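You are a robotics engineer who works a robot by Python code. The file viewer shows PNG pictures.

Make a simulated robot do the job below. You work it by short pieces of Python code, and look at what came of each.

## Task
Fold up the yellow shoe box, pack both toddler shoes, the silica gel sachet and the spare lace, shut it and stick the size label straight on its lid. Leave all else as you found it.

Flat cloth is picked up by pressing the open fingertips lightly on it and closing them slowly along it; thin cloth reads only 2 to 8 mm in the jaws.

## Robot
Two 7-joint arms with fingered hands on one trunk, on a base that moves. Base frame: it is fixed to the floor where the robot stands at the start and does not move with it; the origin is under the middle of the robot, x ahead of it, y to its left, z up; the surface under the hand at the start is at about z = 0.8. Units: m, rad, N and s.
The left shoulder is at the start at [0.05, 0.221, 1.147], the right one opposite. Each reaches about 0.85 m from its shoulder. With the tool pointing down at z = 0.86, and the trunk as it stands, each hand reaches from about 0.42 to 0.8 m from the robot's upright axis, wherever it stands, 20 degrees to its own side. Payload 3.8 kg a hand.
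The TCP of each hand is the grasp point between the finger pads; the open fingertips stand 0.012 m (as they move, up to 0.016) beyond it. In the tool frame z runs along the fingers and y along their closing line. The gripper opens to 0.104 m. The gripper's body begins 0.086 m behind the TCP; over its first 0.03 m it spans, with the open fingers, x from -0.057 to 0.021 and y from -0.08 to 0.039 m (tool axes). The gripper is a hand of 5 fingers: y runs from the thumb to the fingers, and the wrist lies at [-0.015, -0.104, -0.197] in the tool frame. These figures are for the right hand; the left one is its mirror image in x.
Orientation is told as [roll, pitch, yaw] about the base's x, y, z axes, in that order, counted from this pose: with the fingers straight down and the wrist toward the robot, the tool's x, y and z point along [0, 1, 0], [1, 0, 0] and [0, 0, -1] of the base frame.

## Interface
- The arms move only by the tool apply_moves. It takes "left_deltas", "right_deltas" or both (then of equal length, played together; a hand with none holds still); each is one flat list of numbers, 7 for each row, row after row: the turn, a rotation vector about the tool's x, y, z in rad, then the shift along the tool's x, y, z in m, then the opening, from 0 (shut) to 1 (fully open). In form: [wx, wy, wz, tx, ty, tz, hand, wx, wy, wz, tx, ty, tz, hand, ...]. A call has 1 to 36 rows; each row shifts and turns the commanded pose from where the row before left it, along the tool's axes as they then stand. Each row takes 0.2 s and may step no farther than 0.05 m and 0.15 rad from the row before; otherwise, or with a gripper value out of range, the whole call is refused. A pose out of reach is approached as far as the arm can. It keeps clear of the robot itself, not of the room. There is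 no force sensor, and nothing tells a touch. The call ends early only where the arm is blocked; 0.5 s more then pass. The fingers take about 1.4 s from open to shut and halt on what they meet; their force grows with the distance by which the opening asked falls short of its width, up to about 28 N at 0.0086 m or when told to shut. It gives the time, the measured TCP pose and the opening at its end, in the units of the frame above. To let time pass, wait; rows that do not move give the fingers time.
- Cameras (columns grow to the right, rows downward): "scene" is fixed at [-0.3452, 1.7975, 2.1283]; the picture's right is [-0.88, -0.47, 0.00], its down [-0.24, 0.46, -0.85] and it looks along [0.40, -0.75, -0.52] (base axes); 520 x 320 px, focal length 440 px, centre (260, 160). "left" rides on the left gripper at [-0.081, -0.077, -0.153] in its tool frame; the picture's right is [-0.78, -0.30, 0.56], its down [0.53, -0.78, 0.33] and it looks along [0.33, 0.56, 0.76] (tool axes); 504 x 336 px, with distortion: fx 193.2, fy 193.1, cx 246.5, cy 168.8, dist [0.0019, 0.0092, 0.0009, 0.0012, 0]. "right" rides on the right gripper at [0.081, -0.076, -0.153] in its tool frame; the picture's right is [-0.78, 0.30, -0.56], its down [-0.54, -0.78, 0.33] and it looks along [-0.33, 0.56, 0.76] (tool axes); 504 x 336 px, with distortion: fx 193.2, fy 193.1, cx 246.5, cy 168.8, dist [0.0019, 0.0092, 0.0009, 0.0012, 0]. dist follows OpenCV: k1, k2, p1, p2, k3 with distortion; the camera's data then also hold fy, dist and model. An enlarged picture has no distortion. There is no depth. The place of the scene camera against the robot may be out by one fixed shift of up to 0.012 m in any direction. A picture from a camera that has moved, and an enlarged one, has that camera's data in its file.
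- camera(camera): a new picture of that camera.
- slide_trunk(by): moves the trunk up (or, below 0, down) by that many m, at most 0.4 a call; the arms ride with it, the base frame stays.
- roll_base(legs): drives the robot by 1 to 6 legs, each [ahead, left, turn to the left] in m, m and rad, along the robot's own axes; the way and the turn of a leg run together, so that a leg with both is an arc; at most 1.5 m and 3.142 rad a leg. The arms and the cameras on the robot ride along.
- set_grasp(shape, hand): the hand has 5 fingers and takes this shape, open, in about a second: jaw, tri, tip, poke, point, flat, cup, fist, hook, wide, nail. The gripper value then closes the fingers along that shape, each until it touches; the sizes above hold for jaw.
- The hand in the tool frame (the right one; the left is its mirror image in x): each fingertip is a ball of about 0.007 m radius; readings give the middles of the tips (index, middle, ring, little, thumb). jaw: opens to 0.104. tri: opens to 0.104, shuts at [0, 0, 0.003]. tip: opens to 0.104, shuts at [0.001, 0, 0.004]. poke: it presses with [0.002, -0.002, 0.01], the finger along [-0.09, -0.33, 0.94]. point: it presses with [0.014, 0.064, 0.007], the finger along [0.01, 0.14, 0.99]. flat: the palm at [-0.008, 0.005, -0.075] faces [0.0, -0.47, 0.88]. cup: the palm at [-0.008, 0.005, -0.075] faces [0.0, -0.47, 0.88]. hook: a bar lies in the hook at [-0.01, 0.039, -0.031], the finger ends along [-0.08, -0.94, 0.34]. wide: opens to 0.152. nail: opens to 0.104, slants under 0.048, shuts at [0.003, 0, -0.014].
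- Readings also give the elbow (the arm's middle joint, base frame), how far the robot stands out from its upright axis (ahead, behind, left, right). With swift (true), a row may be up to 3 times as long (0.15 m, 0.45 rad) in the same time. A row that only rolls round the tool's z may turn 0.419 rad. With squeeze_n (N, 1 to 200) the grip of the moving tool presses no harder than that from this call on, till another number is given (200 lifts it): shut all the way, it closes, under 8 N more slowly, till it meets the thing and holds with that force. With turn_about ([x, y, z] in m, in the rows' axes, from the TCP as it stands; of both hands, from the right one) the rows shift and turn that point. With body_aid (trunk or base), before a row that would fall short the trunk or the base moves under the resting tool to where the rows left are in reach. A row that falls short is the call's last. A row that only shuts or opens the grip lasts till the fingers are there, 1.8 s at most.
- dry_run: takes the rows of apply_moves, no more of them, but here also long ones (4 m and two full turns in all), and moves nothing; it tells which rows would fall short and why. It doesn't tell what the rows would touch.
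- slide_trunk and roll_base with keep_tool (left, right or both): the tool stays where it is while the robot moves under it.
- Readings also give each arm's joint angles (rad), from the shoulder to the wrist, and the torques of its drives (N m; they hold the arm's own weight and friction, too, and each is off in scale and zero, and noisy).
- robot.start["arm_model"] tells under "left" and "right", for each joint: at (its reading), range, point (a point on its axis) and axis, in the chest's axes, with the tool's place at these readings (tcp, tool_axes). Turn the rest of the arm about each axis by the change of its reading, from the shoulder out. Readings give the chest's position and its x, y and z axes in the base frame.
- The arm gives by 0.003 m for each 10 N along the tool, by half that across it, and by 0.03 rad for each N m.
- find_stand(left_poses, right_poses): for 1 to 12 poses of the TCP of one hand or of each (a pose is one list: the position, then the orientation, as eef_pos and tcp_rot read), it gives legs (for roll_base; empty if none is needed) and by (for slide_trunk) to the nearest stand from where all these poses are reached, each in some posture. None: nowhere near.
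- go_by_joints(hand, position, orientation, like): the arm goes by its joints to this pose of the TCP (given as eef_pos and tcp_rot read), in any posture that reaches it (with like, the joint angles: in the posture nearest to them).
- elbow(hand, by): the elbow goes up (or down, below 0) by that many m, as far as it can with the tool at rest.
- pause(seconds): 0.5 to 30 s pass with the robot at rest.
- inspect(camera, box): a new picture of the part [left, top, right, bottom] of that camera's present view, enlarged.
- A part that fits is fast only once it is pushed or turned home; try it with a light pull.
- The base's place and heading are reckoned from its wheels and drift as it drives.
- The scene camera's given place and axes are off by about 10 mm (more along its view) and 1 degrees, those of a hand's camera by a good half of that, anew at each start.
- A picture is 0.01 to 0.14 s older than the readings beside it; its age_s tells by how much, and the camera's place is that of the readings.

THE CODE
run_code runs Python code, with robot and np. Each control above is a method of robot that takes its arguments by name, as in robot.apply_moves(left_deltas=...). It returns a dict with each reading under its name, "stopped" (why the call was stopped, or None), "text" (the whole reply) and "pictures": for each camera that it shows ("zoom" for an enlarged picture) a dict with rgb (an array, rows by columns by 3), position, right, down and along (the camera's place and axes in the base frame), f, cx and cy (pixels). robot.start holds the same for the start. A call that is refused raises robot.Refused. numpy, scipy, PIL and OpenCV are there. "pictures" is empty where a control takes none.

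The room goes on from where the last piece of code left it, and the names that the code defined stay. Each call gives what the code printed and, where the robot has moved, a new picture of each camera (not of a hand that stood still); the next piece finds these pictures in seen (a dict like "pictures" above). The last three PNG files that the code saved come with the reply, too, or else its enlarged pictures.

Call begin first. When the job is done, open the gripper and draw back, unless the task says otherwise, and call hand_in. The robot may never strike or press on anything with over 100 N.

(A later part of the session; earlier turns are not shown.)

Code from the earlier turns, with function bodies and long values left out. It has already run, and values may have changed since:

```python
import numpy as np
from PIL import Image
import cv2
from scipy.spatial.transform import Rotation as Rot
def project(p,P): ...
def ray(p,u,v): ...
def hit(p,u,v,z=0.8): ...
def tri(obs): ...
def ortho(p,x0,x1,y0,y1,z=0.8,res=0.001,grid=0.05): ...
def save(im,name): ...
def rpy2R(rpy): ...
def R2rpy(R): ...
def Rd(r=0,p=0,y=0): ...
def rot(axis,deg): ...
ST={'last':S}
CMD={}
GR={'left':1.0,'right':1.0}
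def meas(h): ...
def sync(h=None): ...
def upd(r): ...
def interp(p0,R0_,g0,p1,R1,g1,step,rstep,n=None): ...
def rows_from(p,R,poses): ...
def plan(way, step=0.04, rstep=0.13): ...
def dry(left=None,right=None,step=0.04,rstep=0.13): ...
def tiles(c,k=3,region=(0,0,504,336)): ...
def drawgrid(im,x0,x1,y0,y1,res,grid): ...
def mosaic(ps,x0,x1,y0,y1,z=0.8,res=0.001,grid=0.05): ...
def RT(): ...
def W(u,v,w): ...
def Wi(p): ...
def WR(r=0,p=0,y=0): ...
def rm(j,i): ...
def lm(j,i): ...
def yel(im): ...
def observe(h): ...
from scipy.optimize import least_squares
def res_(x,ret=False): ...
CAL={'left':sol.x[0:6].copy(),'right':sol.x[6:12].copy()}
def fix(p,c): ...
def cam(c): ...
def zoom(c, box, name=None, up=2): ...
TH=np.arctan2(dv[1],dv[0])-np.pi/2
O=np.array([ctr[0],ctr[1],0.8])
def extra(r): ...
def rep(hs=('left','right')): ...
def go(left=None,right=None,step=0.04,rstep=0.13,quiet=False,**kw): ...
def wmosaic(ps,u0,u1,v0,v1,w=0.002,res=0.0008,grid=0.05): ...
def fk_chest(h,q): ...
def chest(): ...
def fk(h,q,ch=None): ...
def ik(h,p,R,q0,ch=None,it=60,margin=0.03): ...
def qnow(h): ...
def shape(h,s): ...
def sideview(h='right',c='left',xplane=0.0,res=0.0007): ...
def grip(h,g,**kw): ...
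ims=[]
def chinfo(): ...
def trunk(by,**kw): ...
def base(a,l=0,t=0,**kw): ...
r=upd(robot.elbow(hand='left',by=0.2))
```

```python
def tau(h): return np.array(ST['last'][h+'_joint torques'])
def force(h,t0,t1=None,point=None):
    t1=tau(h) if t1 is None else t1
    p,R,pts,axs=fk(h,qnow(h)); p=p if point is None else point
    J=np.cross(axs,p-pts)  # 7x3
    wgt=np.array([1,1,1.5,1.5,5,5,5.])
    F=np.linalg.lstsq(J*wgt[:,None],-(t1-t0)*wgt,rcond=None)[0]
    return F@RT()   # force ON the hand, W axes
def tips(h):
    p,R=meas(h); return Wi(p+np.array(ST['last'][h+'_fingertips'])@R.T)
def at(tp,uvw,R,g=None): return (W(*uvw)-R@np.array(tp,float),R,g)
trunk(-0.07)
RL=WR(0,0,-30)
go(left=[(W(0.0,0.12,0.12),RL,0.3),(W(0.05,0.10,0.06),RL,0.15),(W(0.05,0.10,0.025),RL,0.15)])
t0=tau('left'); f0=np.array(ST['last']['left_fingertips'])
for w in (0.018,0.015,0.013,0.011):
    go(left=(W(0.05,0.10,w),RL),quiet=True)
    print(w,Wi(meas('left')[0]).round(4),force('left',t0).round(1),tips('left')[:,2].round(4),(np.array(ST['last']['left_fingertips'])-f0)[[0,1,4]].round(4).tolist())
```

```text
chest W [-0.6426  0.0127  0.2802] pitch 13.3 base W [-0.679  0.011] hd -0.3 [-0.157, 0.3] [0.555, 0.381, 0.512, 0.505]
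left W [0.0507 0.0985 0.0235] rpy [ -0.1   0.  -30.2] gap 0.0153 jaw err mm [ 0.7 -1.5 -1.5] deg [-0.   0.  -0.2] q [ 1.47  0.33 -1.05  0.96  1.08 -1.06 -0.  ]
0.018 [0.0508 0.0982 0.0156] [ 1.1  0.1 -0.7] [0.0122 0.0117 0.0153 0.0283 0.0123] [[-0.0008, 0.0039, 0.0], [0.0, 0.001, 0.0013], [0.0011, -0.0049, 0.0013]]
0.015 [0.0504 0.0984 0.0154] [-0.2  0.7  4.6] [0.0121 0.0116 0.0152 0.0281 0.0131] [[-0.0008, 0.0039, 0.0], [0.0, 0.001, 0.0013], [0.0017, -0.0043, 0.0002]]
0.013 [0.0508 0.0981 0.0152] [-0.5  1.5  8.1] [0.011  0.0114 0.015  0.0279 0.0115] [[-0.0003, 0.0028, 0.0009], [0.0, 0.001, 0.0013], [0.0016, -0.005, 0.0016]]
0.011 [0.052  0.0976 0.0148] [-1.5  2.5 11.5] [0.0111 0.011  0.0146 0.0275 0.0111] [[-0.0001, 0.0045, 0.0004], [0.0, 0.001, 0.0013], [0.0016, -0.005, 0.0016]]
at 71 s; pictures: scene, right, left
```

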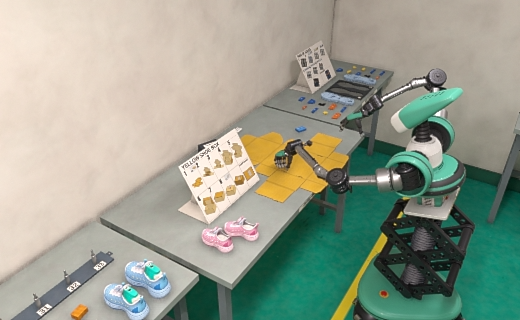

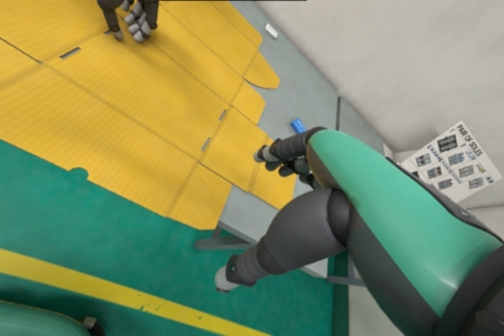

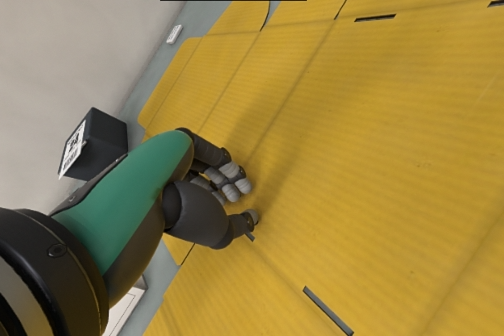

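```python
THUMB=np.array([0,-0.06,0.002])
def fw(alpha,rho=0.102,v=-0.06): # point at polar angle alpha (deg) about the front crease
    a=np.radians(alpha); return (-0.086-rho*np.cos(a),v,0.001+rho*np.sin(a))
pre=[at(THUMB,(-0.25,-0.08,0.10),WR(0,-50,0)),at(THUMB,(-0.235,-0.06,-0.025),WR(0,-75,0)),at(THUMB,(-0.190,-0.06,-0.025),WR(0,-75,0))]
arc=[at(THUMB,fw(a),WR(0,-75+a*0.55,0)) for a in range(0,90,10)]
r=dry(right=pre+arc)
```

```text
right hand would fall short: row 3, 4, 5, 6, 7, 8, 9, 10, 11, 21, 22 (row 3: joint 4 at its end (1 is at the shoulder); short by 0.005 m and 0.052 rad; another posture of the arm reaches the last pose; with body_aid the robot looks for a place from which the rows are in reach)
right fingertips at the last pose, as now bent (base frame): [[0.431, -0.153, 0.959], [0.431, -0.17, 0.959], [0.428, -0.187, 0.963], [0.413, -0.2, 0.975], [0.328, -0.152, 0.9]]
at 71 s; pictures: scene
```

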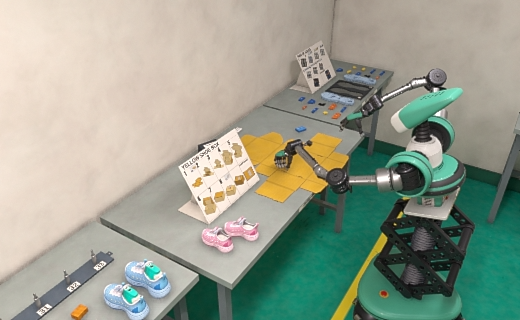

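```python
for yaw in (25,45):
  for pit in (-65,-75):
    pre=[at(THUMB,(-0.23,-0.20,0.10),WR(0,-30,yaw)),at(THUMB,(-0.23,-0.15,-0.025),WR(0,pit,yaw)),at(THUMB,(-0.190,-0.06,-0.025),WR(0,pit,yaw))]
    arc=[at(THUMB,fw(a),WR(0,pit+a*0.5,yaw*(1-a/150))) for a in range(0,90,10)]
    print(yaw,pit); r=dry(right=pre+arc)
```

```text
25 -65
every row is in reach
right fingertips at the last pose, as now bent (base frame): [[0.434, -0.131, 0.948], [0.438, -0.148, 0.948], [0.44, -0.164, 0.952], [0.429, -0.18, 0.965], [0.329, -0.152, 0.9]]
25 -75
every row is in reach
right fingertips at the last pose, as now bent (base frame): [[0.424, -0.132, 0.966], [0.428, -0.149, 0.966], [0.429, -0.166, 0.97], [0.416, -0.182, 0.981], [0.328, -0.152, 0.9]]
45 -65
every row is in reach
right fingertips at the last pose, as now bent (base frame): [[0.429, -0.114, 0.948], [0.436, -0.13, 0.947], [0.44, -0.146, 0.951], [0.432, -0.164, 0.965], [0.328, -0.152, 0.899]]
45 -75
every row is in reach
right fingertips at the last pose, as now bent (base frame): [[0.419, -0.117, 0.966], [0.426, -0.133, 0.966], [0.429, -0.149, 0.97], [0.419, -0.167, 0.981], [0.328, -0.152, 0.9]]
at 71 s; pictures: scene
```

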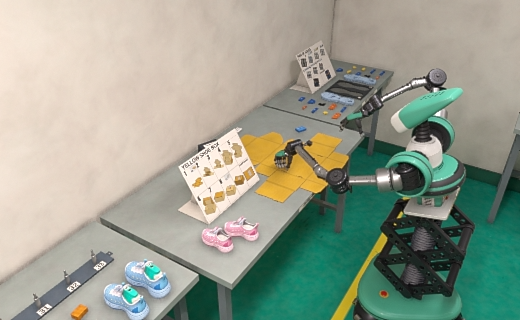

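```python
yaw,pit=25,-75
pre=[at(THUMB,(-0.23,-0.20,0.10),WR(0,-30,yaw)),at(THUMB,(-0.23,-0.15,-0.025),WR(0,pit,yaw)),at(THUMB,(-0.225,-0.06,-0.025),WR(0,pit,yaw)),at(THUMB,(-0.190,-0.06,-0.025),WR(0,pit,yaw))]
r=go(right=pre); print(tips('right').round(3))
def arcp(a): return at(THUMB,fw(a),WR(0,pit+max(a,0)*0.5,yaw*(1-max(a,0)/150)))
if r['ok']:
    t0=tau('right')
    r=go(right=[arcp(a) for a in range(-5,45,5)]); print(force('right',t0).round(1))
zoom('scene',[240,110,370,210],'a.png')
```

```text
right W [-0.1783 -0.0552  0.0324] rpy [  0.1 -74.5  25. ] gap 0.1034 jaw err mm [-0.6 -1.  -1.1] deg [-0.2  0.4  0. ] q [ 0.54  0.93 -1.15  2.06 -1.69 -0.88  2.29]
[[-0.164 -0.043  0.088]
 [-0.156 -0.057  0.088]
 [-0.152 -0.074  0.09 ]
 [-0.164 -0.094  0.09 ]
 [-0.191 -0.062 -0.025]]
right W [-0.1352 -0.05    0.1149] rpy [ -0.5 -54.8  18.7] gap 0.1011 jaw err mm [-2.2 -0.3 -2. ] deg [-0.3  0.1 -0. ] q [ 0.8   0.92 -1.    2.33 -0.52 -0.86  1.4 ]
[-16.   -9.4  -2.7]
at 77 s; pictures: scene, right, left, a.png
```

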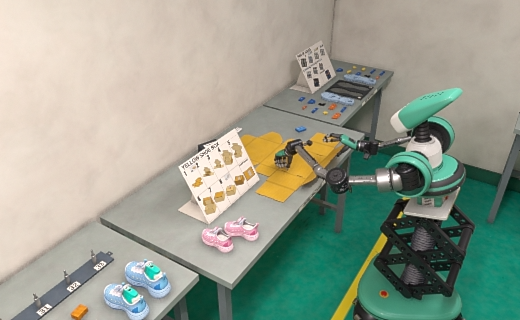

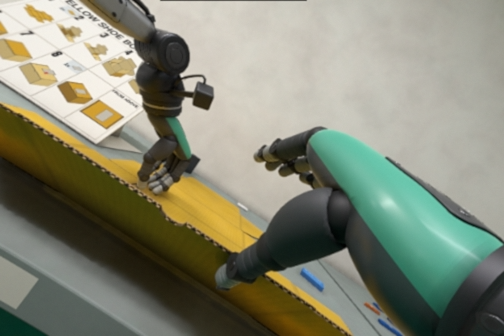

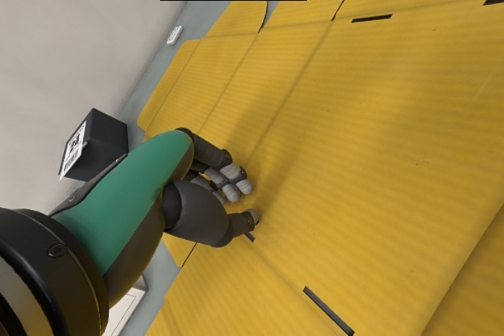

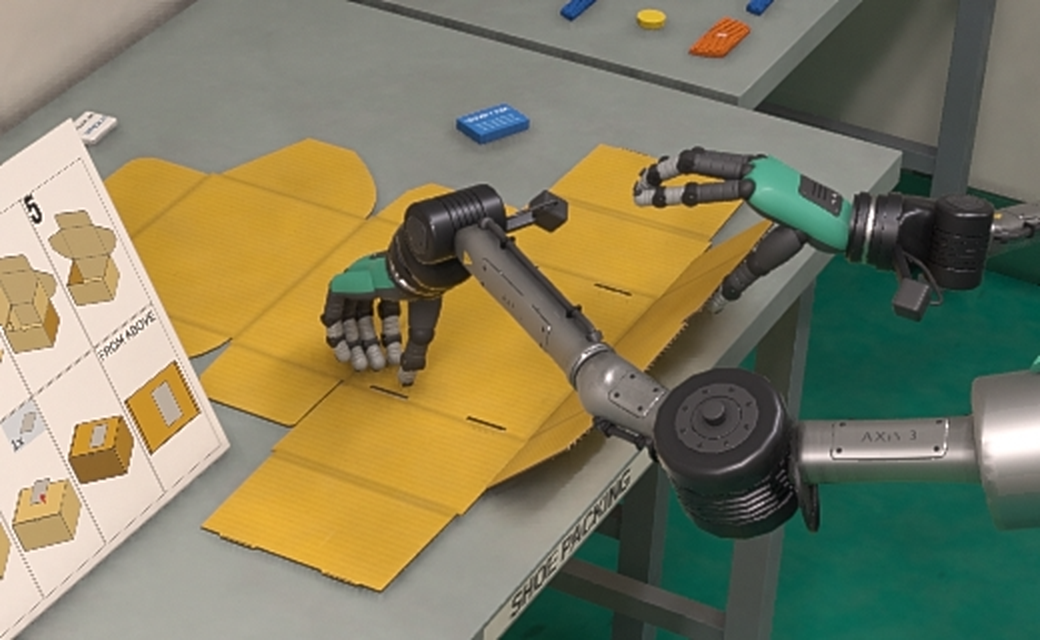

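```python
r=go(right=[arcp(a) for a in range(45,86,5)])
zoom('scene',[240,110,370,210],'a.png')
A1=cam('right'); save(A1['rgb'],'b.png'); print(tips('right').round(3))
r=go(right=[arcp(a) for a in range(80,19,-10)])
zoom('scene',[240,110,370,210],'c.png')
```

```text
right W [-0.049  -0.0507  0.1333] rpy [ -0.2 -32.4  11.1] gap 0.102 jaw err mm [-2.7  0.  -3.2] deg [-0.2  0.   0.2] q [ 1.24  0.69 -1.02  2.    0.25 -1.14  1.  ]
[[-0.001 -0.035  0.162]
 [ 0.004 -0.051  0.161]
 [ 0.006 -0.068  0.166]
 [-0.004 -0.086  0.179]
 [-0.096 -0.061  0.1  ]]
right W [-0.1599 -0.0516  0.0896] rpy [ -0.3 -64.7  22.1] gap 0.098 jaw err mm [ 0.1 -0.3 -1.5] deg [-0.2  0.2  0.1] q [ 0.58  0.95 -0.99  2.28 -1.08 -0.75  1.78]
at 82 s; pictures: scene, right, a.png, b.png, c.png
```

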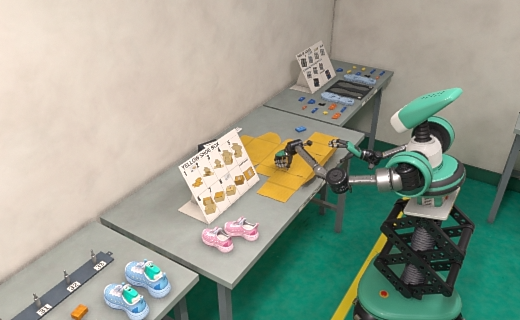

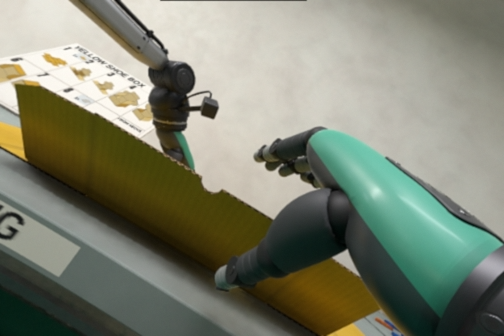

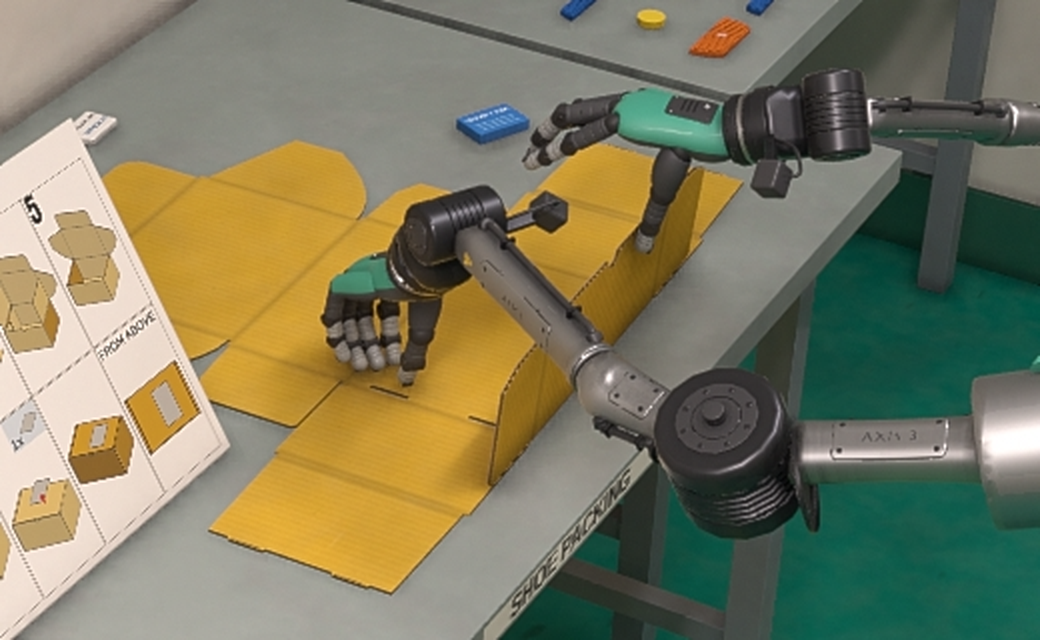

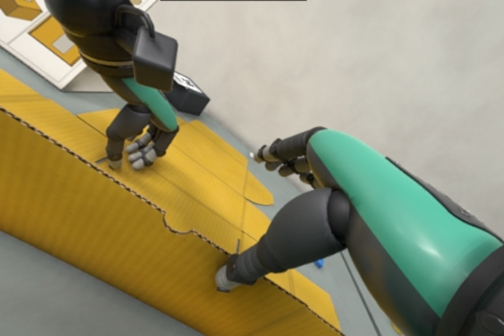

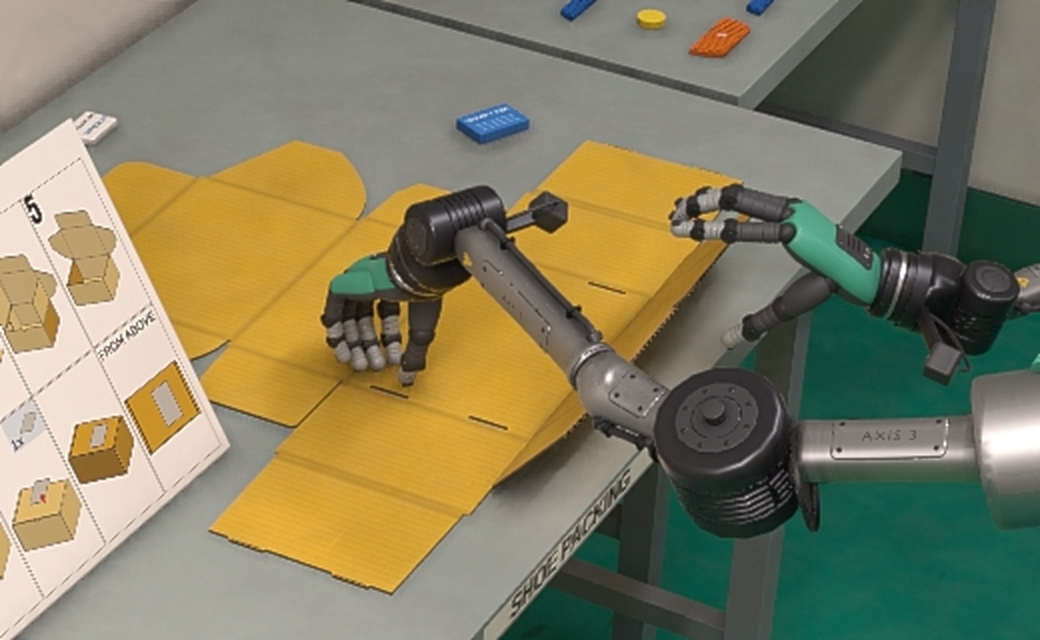

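```python
def mirror(P): return [(u,-v) for u,v in P]
earF=[(-0.0885,0.125),(-0.0885,0.203),(-0.092,0.207),(-0.183,0.207),(-0.195,0.182),(-0.2,0.125)]
earB=[(-u,v) for u,v in earF]
dust=[(0.2035,0.117),(0.207,0.139),(0.219,0.164),(0.242,0.194),(0.277,0.2225),(0.327,0.2225),(0.365,0.117)]
so=[(-0.088,0.129),(-0.088,0.243),(0.088,0.243),(0.088,0.129)]
stp=[(-0.084,0.243),(-0.084,0.250),(0.084,0.250),(0.084,0.243)]
si=[(-0.084,0.250),(-0.081,0.363),(0.081,0.363),(0.084,0.250)]
PAN={ # name:(parent, hinge point(u,v), outward dir, polygon)
 'base':(None,None,None,[(-0.086,0.129),(0.086,0.129),(0.086,-0.129),(-0.086,-0.129)]),
 'F':('base',(-0.086,0),(-1,0),[(-0.086,0.125),(-0.2,0.125),(-0.2,0.011),(-0.19,0),(-0.2,-0.011),(-0.2,-0.125),(-0.086,-0.125)]),
 'eFL':('F',(0,0.125),(0,1),earF),'eFR':('F',(0,-0.125),(0,-1),mirror(earF)),
 'B':('base',(0.086,0),(1,0),[(0.086,0.125),(0.201,0.125),(0.201,-0.125),(0.086,-0.125)]),
 'eBL':('B',(0,0.125),(0,1),earB),'eBR':('B',(0,-0.125),(0,-1),mirror(earB)),
 'lid':('B',(0.2015,0),(1,0),[(0.2015,0.117),(0.372,0.117),(0.372,-0.117),(0.2015,-0.117)]),
 'dL':('lid',(0,0.117),(0,1),dust),'dR':('lid',(0,-0.117),(0,-1),mirror(dust)),
 'T':('lid',(0.372,0),(1,0),[(0.372,0.112),(0.436,0.112),(0.447,0.107),(0.452,0.095),(0.452,-0.095),(0.447,-0.107),(0.436,-0.112),(0.372,-0.112)]),
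 'sL':('base',(0,0.129),(0,1),so),'sR':('base',(0,-0.129),(0,-1),mirror(so)),
 'rL':('sL',(0,0.243),(0,1),stp),'rR':('sR',(0,-0.243),(0,-1),mirror(stp)),
 'iL':('rL',(0,0.250),(0,1),si),'iR':('rR',(0,-0.250),(0,-1),mirror(si))}
BX={k:0.0 for k in PAN if k!='base'}; BX.update(u=0.,v=0.,th=0.,w=0.001,rx=0.,ry=0.)
def xf(name,bx=None):
    bx=bx or BX
    par,hp,d,_=PAN[name]
    if par is None: return rot([0,0,1],bx['th'])@rot([0,1,0],bx['ry'])@rot([1,0,0],bx['rx']),np.array([bx['u'],bx['v'],bx['w']])
    R,t=xf(par,bx); Q=rot(np.cross([d[0],d[1],0],[0,0,1]),bx[name]); h=np.array([hp[0],hp[1],0.])
    return R@Q,t+R@(h-Q@h)
def bp(name,u,v,n=0.0,bx=None):   # W coords of a blank point (n: toward the inside face)
    R,t=xf(name,bx); return R@np.array([u,v,n])+t
def Wp(P): return O+np.asarray(P)@RT().T
def overlay(p,name=None,up=2,bx=None,only=None,pts=()):
    im=cv2.resize(np.ascontiguousarray(p['rgb']),None,fx=up,fy=up,interpolation=cv2.INTER_CUBIC)
    polys=[(k,PAN[k][3]) for k in PAN if only is None or k in only]+[('base',[(su*0.029,sv*0.12),(su*0.064,sv*0.12),(su*0.064,sv*0.124),(su*0.029,sv*0.124)]) for su in(1,-1) for sv in(1,-1)]
    for k,poly in polys:
        P=np.array([bp(k,u,v,0,bx) for u,v in poly]); P=np.vstack([P,P[:1]])
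        for a,b in zip(P[:-1],P[1:]):
            uv=(project(p,Wp(a+(b-a)*np.linspace(0,1,12)[:,None]))+0.5)*up-0.5
            for c,d in zip(uv[:-1],uv[1:]):
                if np.all(np.abs([c,d])<5000): cv2.line(im,tuple(np.round(c).astype(int).tolist()),tuple(np.round(d).astype(int).tolist()),(255,0,0),1,cv2.LINE_AA)
    for P in pts:
        c=(project(p,Wp(P))+0.5)*up-0.5
        if np.all(np.abs(c)<5000): cv2.circle(im,tuple(np.round(c).astype(int).tolist()),4,(0,255,255),1)
    if name: save(im,name)
    return im
def fit(obs,free,up=2,apply=True):
    # obs: (pic, panel, u, v, px, py) with px,py in the picture enlarged 'up' times
    def f(x):
        bx=dict(BX); bx.update(zip(free,x*sc)); out=[]
        for p,k,u,v,a,b in obs:
            P=Wp(bp(k,u,v,0,bx)); dist=np.linalg.norm(P-p['position'])
            out+=list((project(p,P)-(np.array([a,b])+0.5)/up+0.5)/p['f']*dist*1000)
        return np.nan_to_num(np.array(out),nan=1e3)
    sc=np.array([0.001 if k in('u','v','w') else 1. for k in free])
    s=least_squares(f,np.array([BX[k] for k in free])/sc)
    res=dict(zip(free,(s.x*sc).tolist())); print({k:round(v,4) for k,v in res.items()},'res mm',s.fun.round(1))
    if apply: BX.update(res)
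    return res
BX['F']=55
cL=cam('left'); cR=cam('right'); cS=zoom('scene',[240,110,370,210])
overlay(cL,'a.png'); overlay(cR,'b.png'); overlay(cS,'c.png')
```

```text
at 82 s; pictures: a.png, b.png, c.png
```

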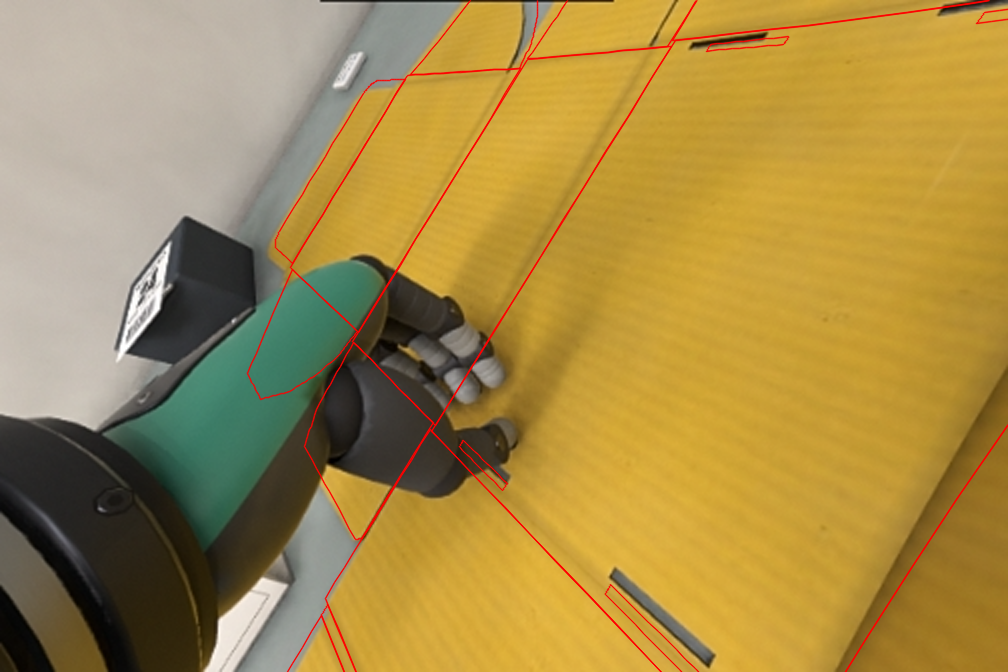

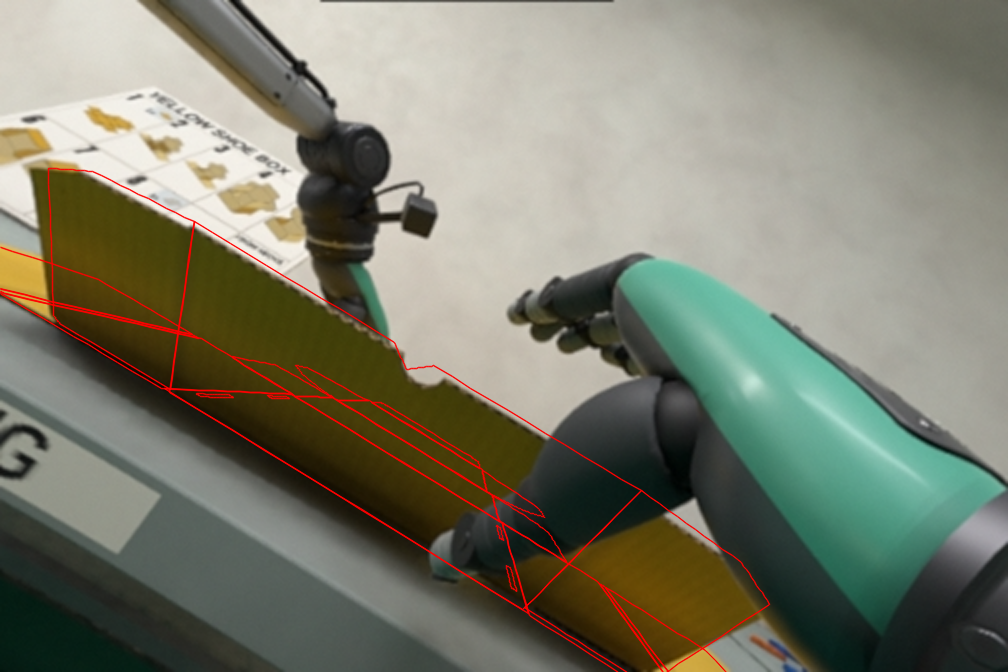

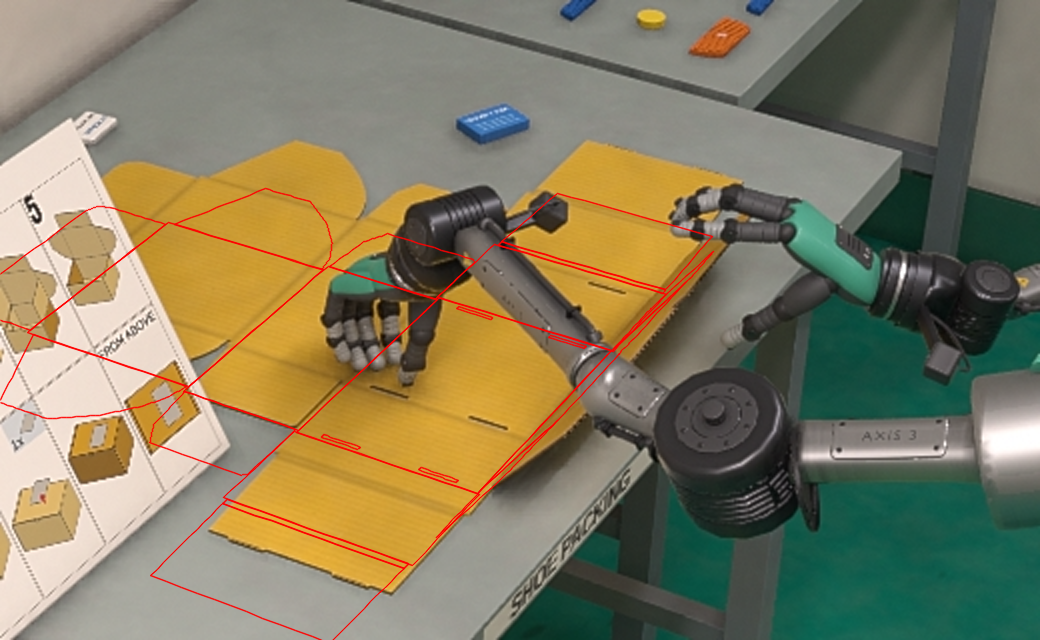

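```python
fit([(cL,'base',-0.029,0.122,615,573),(cL,'base',-0.064,0.122,711,662),(cL,'base',0.064,-0.122,691,46),(cL,'base',0.029,-0.122,766,35),(cL,'base',-0.029,-0.122,940,13),(cL,'base',0.029,0.122,508,478),
     (cR,'eFL',-0.183,0.207,30,167),(cR,'F',-0.2,0.011,406,368),(cR,'F',-0.2,-0.011,444,381)],['u','v','th','F'])
so_=[(bp('iL',0.081,0.363),210,530),(bp('iL',-0.081,0.363),391,593),(bp('iR',0.081,-0.363),588,141),(bp('iR',-0.081,-0.363),741,181),(bp('dR',0.327,-0.2225),296,141),(bp('base',0.0465,0.122),389,391),(bp('base',-0.0465,0.122),488,422),(bp('base',-0.0465,-0.122),607,288),(tips('right')[4],731,338),(tips('right')[0],681,231),(tips('left')[4],407,377)]
# scene camera kept in W axes (table-fixed)
M0=np.stack([cS['right'],cS['down'],cS['along']],1)
def scam(x):
    p=dict(cS); M=M0@Rot.from_rotvec(x[:3]).as_matrix(); p['position']=cS['position']+x[3:]; p['right'],p['down'],p['along']=M.T; return p
def f(x): return np.concatenate([project(scam(x),Wp(P))-((np.array([a,b])+0.5)/2-0.5) for P,a,b in so_]+[x[3:]*50])
s=least_squares(f,np.zeros(6)); print(np.degrees(s.x[:3]),s.x[3:],s.fun.round(1))
p_=scam(s.x); SCW={'position':Wi(p_['position']),**{a:np.array(p_[a])@RT() for a in('right','down','along')}}
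def fix(p,c):
    if p.get('fixed'): return p
    p=dict(p); p['fixed']=True
    if c=='scene':
        p['position']=Wp(SCW['position'])
        for a in('right','down','along'): p[a]=RT()@SCW[a]
        return p
    M0=np.stack([p['right'],p['down'],p['along']],1); M=M0@Rot.from_rotvec(CAL[c][:3]).as_matrix()
    p['position']=np.array(p['position'])+M0@CAL[c][3:]; p['right'],p['down'],p['along']=M.T
    return p
cS=zoom('scene',[240,110,370,210]); overlay(cS,'c.png'); overlay(cR,'b.png')
```

```text
{'u': 0.0053, 'v': -0.0038, 'th': 2.4319, 'F': 49.284} res mm [-0.4  1.8  0.6  1.5 -1.1  1.  -1.8  2.   2.6 -1.1 -0.4  1.8  1.2  5.8
 -1.3 -1.6 -0.1  3.8]
[-1.06722615 -0.89353082 -0.3375797 ] [0.0009453  0.00687457 0.007739  ] [-0.4 -0.2  0.5  0.  -0.7 -0.2  1.   0.3  0.1 -0.2 -0.   0.8  0.2  1.
  0.1  0.4 -0.7  0.1 -0.4 -0.8  0.4 -1.2  0.   0.3  0.4]
at 82 s; pictures: c.png, b.png
```

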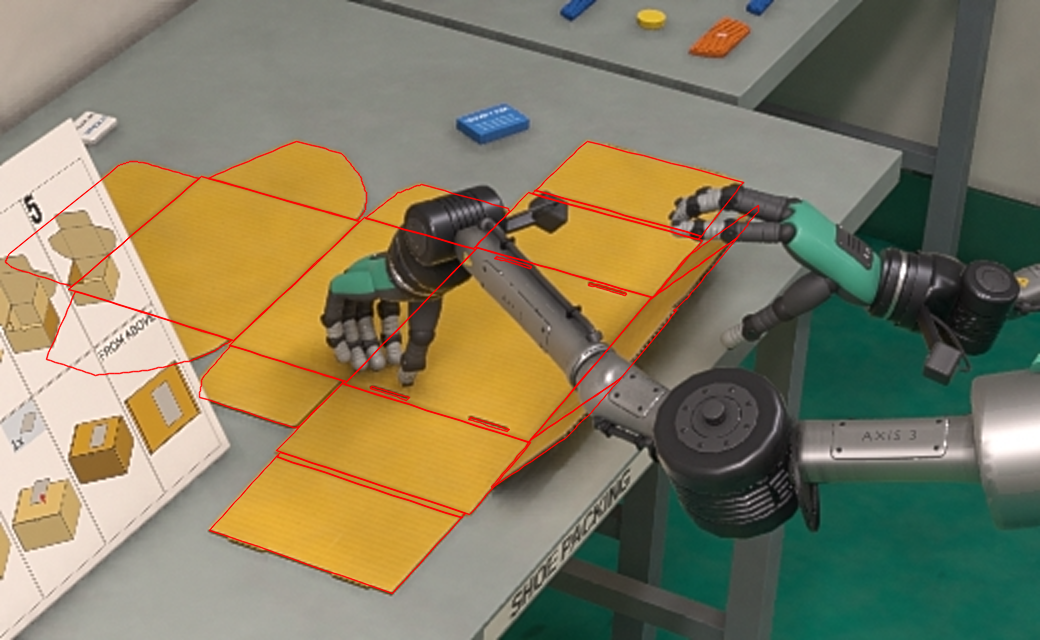

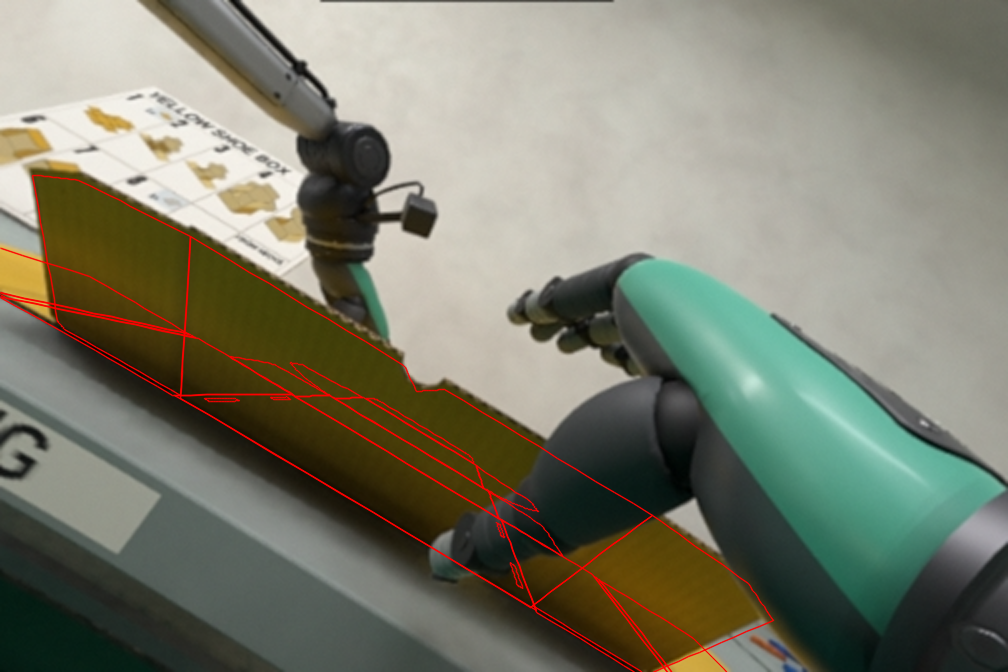

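```python
def nonyel(im):
    f=im.astype(np.float32); return ((f[...,0]-f[...,2])/(f.sum(-1)+30)<0.17)
def slots(cams=('left','right'),rng=0.03,show=None):
    out=[];ims=[]
    for c in cams:
        cc=cam(c)
        for su in(1,-1):
            for sv in(1,-1):
                P=bp('base',su*0.0464,sv*0.1221); uv=project(cc,Wp(P))
                if not(np.all(np.isfinite(uv)) and 12<uv[0]<492 and 12<uv[1]<324): continue
                d=np.linalg.norm(Wp(P)-cc['position']); s=max(42,193*0.06/d)
                z=zoom(c,[max(0,uv[0]-s),max(0,uv[1]-s*0.8),min(504,uv[0]+s),min(336,uv[1]+s*0.8)])
                im=wmosaic([z],P[0]-rng-0.02,P[0]+rng+0.02,P[1]-rng,P[1]+rng,w=0.0015,res=0.0004,grid=0); ims.append(im[:245,:145])
                n,lab,st,ce=cv2.connectedComponentsWithStats(nonyel(im).astype(np.uint8))
                for i in range(1,n):
                    (x,y),(a,b),_=cv2.minAreaRect(np.argwhere(lab==i)[:,::-1].astype(np.float32))
                    a,b=max(a,b)*0.4,min(a,b)*0.4
                    if 31<a<40 and 1.5<b<8: out.append((c,su,sv,np.array([P[0]+rng+0.02-y*0.0004,P[1]+rng-x*0.0004])))
    if show and ims: save(np.hstack(ims),show)
    return out
def slotfit(cams=('left','right'),rng=0.03,show=None):
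    o=slots(cams,rng,show)
    if len({(a[1],a[2]) for a in o})<2: print('too few slots',o); return None
    f=lambda x: np.concatenate([(rot([0,0,1],x[2])[:2,:2]@[su*0.0464,sv*0.1221]+x[:2]/1000-P)*1000 for c,su,sv,P in o])
    s=least_squares(f,[BX['u']*1000,BX['v']*1000,BX['th']])
    print('slots',[(a[0][0],a[1],a[2]) for a in o],'pose',s.x.round(1),'res',s.fun.round(1))
    return dict(u=s.x[0]/1000,v=s.x[1]/1000,th=s.x[2])
def rereg(new):
    # the box did not move: shift the table frame so that BX stays
    global O,TH
    c=Wp([new['u'],new['v'],0]); TH=TH+np.radians(new['th']-BX['th']); O=c-RT()@np.array([BX['u'],BX['v'],0])
    print('O',O.round(4),np.degrees(TH).round(2))
go(left=[(W(0.05,0.10,0.05),None),(W(-0.05,0.16,0.2),WR(0,0,-30),1.0)],right=[at(THUMB,(-0.23,-0.10,0.06),WR(0,-55,25)),at(THUMB,(-0.22,-0.16,0.16),WR(0,-30,25)),(W(-0.08,-0.18,0.2),WR(0,0,30))])
n=slotfit(show='a.png'); BX.update(n)
go(left=(W(-0.16,0.16,0.2),WR(0,0,-30)),right=(W(-0.19,-0.18,0.2),WR(0,0,30)))
base(0.11)
n=slotfit(show='b.png'); rereg(n)
```

```text
NOTE: ['right hand out of reach, approached as far as the arm can: row 2 (row 2: joint 4 at its end (1 is at the shoulder); short by 0.003 m and 0.0 rad)']
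left W [0.0499 0.099  0.0482] rpy [ -0.2  -0.1 -30.1] gap 0.0166 jaw err mm [  99.9  -61.  -151.8] deg [-0.2  0.  -0.1] q [ 1.51  0.35 -1.05  0.99  1.1  -1.1   0.01]
right W [-0.1984 -0.0837  0.1076] rpy [ -0.2 -55.2  25.1] gap 0.098 jaw err mm [-118.4   96.3  -92.4] deg [ 25.4 -49.1  -4.6] q [ 0.62  1.26 -0.94  2.51 -0.73 -0.73  1.7 ]
slots [('l', 1, -1), ('l', -1, 1)] pose [ 6.6 -4.9  2.4] res [ 0.3 -0.7 -0.3  0.7]
NOTE: ['right hand out of reach, approached as far as the arm can: row 1 (row 1: joint 4 at its end (1 is at the shoulder); short by 0.016 m and 0.122 rad)']
left W [0.0261 0.1057 0.0663] rpy [ -0.2  -0.1 -30.1] gap 0.096 jaw err mm [ 186.1  -54.3 -133.7] deg [-0.2  0.  -0.1] q [ 1.49  0.44 -1.04  1.18  1.09 -1.16  0.1 ]
right W [-0.1967 -0.0843  0.1089] rpy [ -0.2 -54.7  25.2] gap 0.098 jaw err mm [ -6.7  95.7 -91.1] deg [ 25.2 -48.5  -4.5] q [ 0.62  1.26 -0.94  2.52 -0.7  -0.72  1.69]
chest W [-0.5316  0.0111  0.2807] pitch 13.5 base W [-0.566  0.015] hd -0.2 [-0.156, 0.3] [0.785, 0.347, 0.403, 0.561]
slots [('l', 1, 1), ('l', 1, -1)] pose [22.6 -4.2  3.4] res [-0.   0.8  0.  -0.8]
O [ 0.4522 -0.0998  0.8   ] -2.68
at 92 s; pictures: scene, right, left, a.png, b.png
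```

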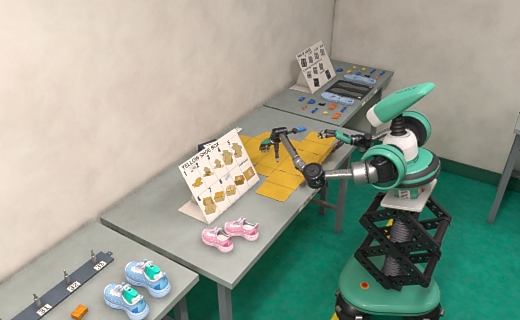

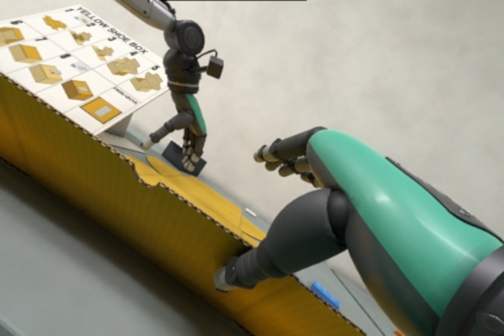

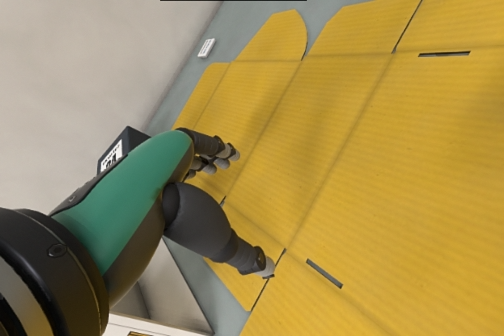

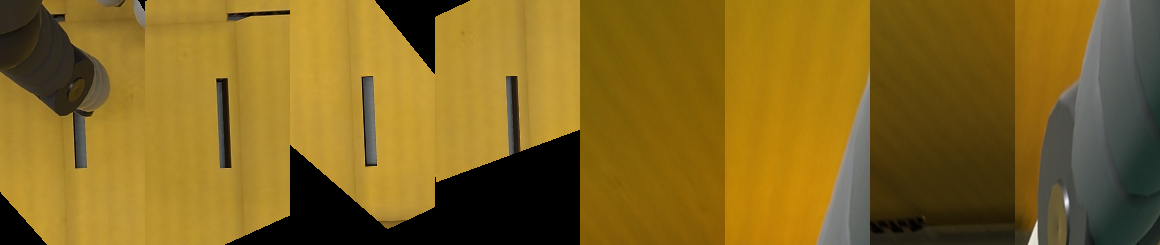

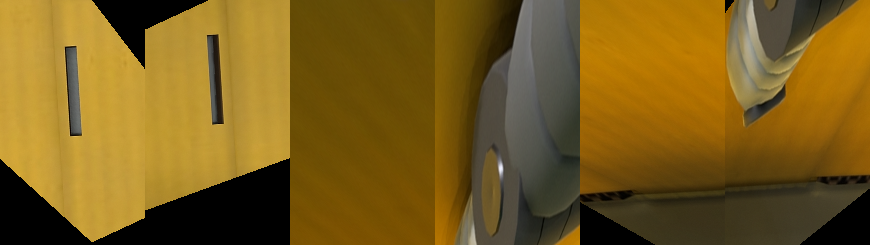

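```python
O=np.array([0.43620309,-0.09935177,0.8]); TH=np.radians(-3.75124); BX.update(n)
class Halt(Exception): pass
_go=go
def go(*a,soft=False,**k):
    r=_go(*a,**k)
    if not r['ok'] and not soft: raise Halt('move fell short')
    return r
rep(); print(tips('right').round(3),tips('left').round(3))
BX['F']=70
def sv(name='c.png',box=(225,95,365,205),ov=True):
    p=zoom('scene',box)
    if ov: overlay(p,name)
    else: Image.fromarray(p['rgb']).resize((p['rgb'].shape[1]*2,p['rgb'].shape[0]*2),Image.LANCZOS).save(name)
    return p
cS=sv()
```

```text
left W [0.1358 0.1053 0.0664] rpy [ -0.2  -0.1 -30.2] gap 0.096 jaw err mm [0. 0. 0.] deg [0. 0. 0.] q [ 1.49  0.44 -1.04  1.18  1.09 -1.16  0.1 ]
right W [-0.0863 -0.0856  0.1078] rpy [ -0.2 -54.7  25.1] gap 0.098 jaw err mm [0. 0. 0.] deg [0. 0. 0.] q [ 0.62  1.26 -0.94  2.51 -0.7  -0.72  1.69]
[[-0.056 -0.065  0.154]
 [-0.048 -0.08   0.153]
 [-0.043 -0.096  0.157]
 [-0.052 -0.118  0.165]
 [-0.115 -0.1    0.058]] [[0.183 0.071 0.065]
 [0.192 0.084 0.062]
 [0.202 0.099 0.067]
 [0.206 0.114 0.086]
 [0.085 0.134 0.064]]
at 94 s; pictures: c.png
```

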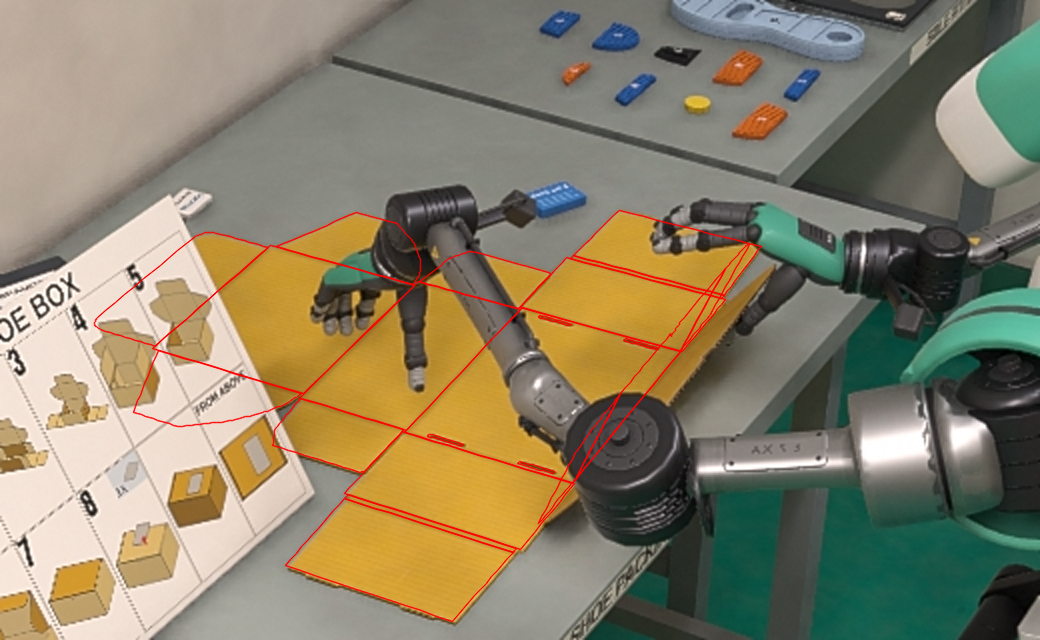

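```python
def B(u,v,w): # box frame -> W coords
    return rot([0,0,1],BX['th'])@np.array([u,v,0.])+np.array([BX['u'],BX['v'],w])
def BR(r=0,p=0,y=0): return RT()@rot([0,0,1],BX['th'])@Rd(r,p,y)
def Bi(P): return (np.asarray(P)-np.array([BX['u'],BX['v'],0]))@rot([0,0,1],BX['th'])
def Bp(u,v,w,R=None,g=None): return (W(*B(u,v,w)),R,g)
def wb(**k): b=dict(BX); b.update(k); return b
def press(h,fz=8,dz=0.0015,maxn=10):
    t0=tau(h)
    for i in range(maxn):
        go(**{h:(CMD[h][0]-np.array([0,0,dz]),None)},quiet=True)
        F=force(h,t0); e=meas(h)[0][2]-CMD[h][0][2]
        if F[2]>fz or e>0.007: break
    print(h,'press',i+1,'F',F.round(1),'lag mm',round(e*1000,1),'tips w',tips(h)[:,2].round(4),'TCP',Bi(Wi(meas(h)[0])).round(4))
RL=BR(0,0,-75)
go(left=[Bp(0.058,0.09,0.06,RL,1.0),Bp(0.058,0.09,0.021,RL,1.0)])
press('left')
def fpush(a,pit,yaw,rho=0.096,v=-0.07): return at(THUMB,bp('F',-0.086-rho,v,-0.011,wb(F=a)),BR(0,pit,yaw))
arc=[fpush(a,np.interp(a,[60,90,140],[-50,-25,-10]),20) for a in range(65,141,5)]
dry(right=arc)
```

```text
left W [0.076  0.0886 0.0201] rpy [  0.1  -0.2 -71.6] gap 0.096 jaw err mm [ 0.8 -0.5 -0.9] deg [-0.2 -0.2 -0. ] q [ 1.36  0.45 -0.95  1.17  1.46 -1.27 -0.73]
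left press 8 F [-0.6  1.5  9.3] lag mm 4.1 tips w [0.0121 0.0095 0.0145 0.0334 0.0102] TCP [0.0592 0.0892 0.0131]
right hand would fall short: row 1, 2 (row 1: joint 4 at its end (1 is at the shoulder); short by 0.015 m and 0.07 rad; another posture of the arm reaches the last pose; with body_aid the robot looks for a place from which the rows are in reach)
right fingertips at the last pose, as now bent (base frame): [[0.547, -0.13, 0.891], [0.554, -0.146, 0.89], [0.56, -0.162, 0.894], [0.558, -0.178, 0.912], [0.439, -0.175, 0.873]]
at 103 s; pictures: scene, left
```

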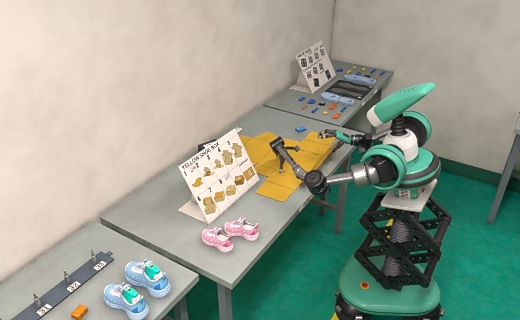

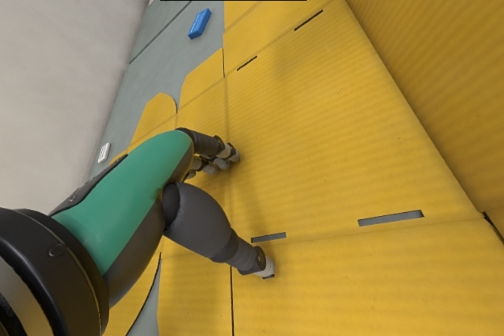

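```python
def fp2(a): return fpush(a,np.interp(a,[75,95,140],[-45,-25,-10]),20,rho=np.interp(a,[75,95],[0.085,0.096]),v=-0.08)
r=go(right=[fp2(a) for a in range(80,136,5)])
BX['F']=135
overlay(cam('left'),'a.png'); sv('b.png')
r=go(right=[fp2(a) for a in range(130,79,-10)])
BX['F']=90; cL=cam('left')
overlay(cL,'c.png')
```

```text
right W [ 0.0531 -0.0616  0.0931] rpy [  0.  -11.2  23.2] gap 0.0952 jaw err mm [-2.   0.8  2.3] deg [-0.2  0.4 -0.2] q [ 1.4   0.71 -1.09  1.81  0.84 -1.13  0.63]
right W [-0.0426 -0.0736  0.1262] rpy [  0.2 -39.9  23.1] gap 0.0981 jaw err mm [ 0.9 -0.6  0.6] deg [ 0.1  0.2 -0.2] q [ 1.02  1.1  -0.99  2.42  0.12 -0.86  1.16]
at 111 s; pictures: scene, right, left, a.png, b.png, c.png
```

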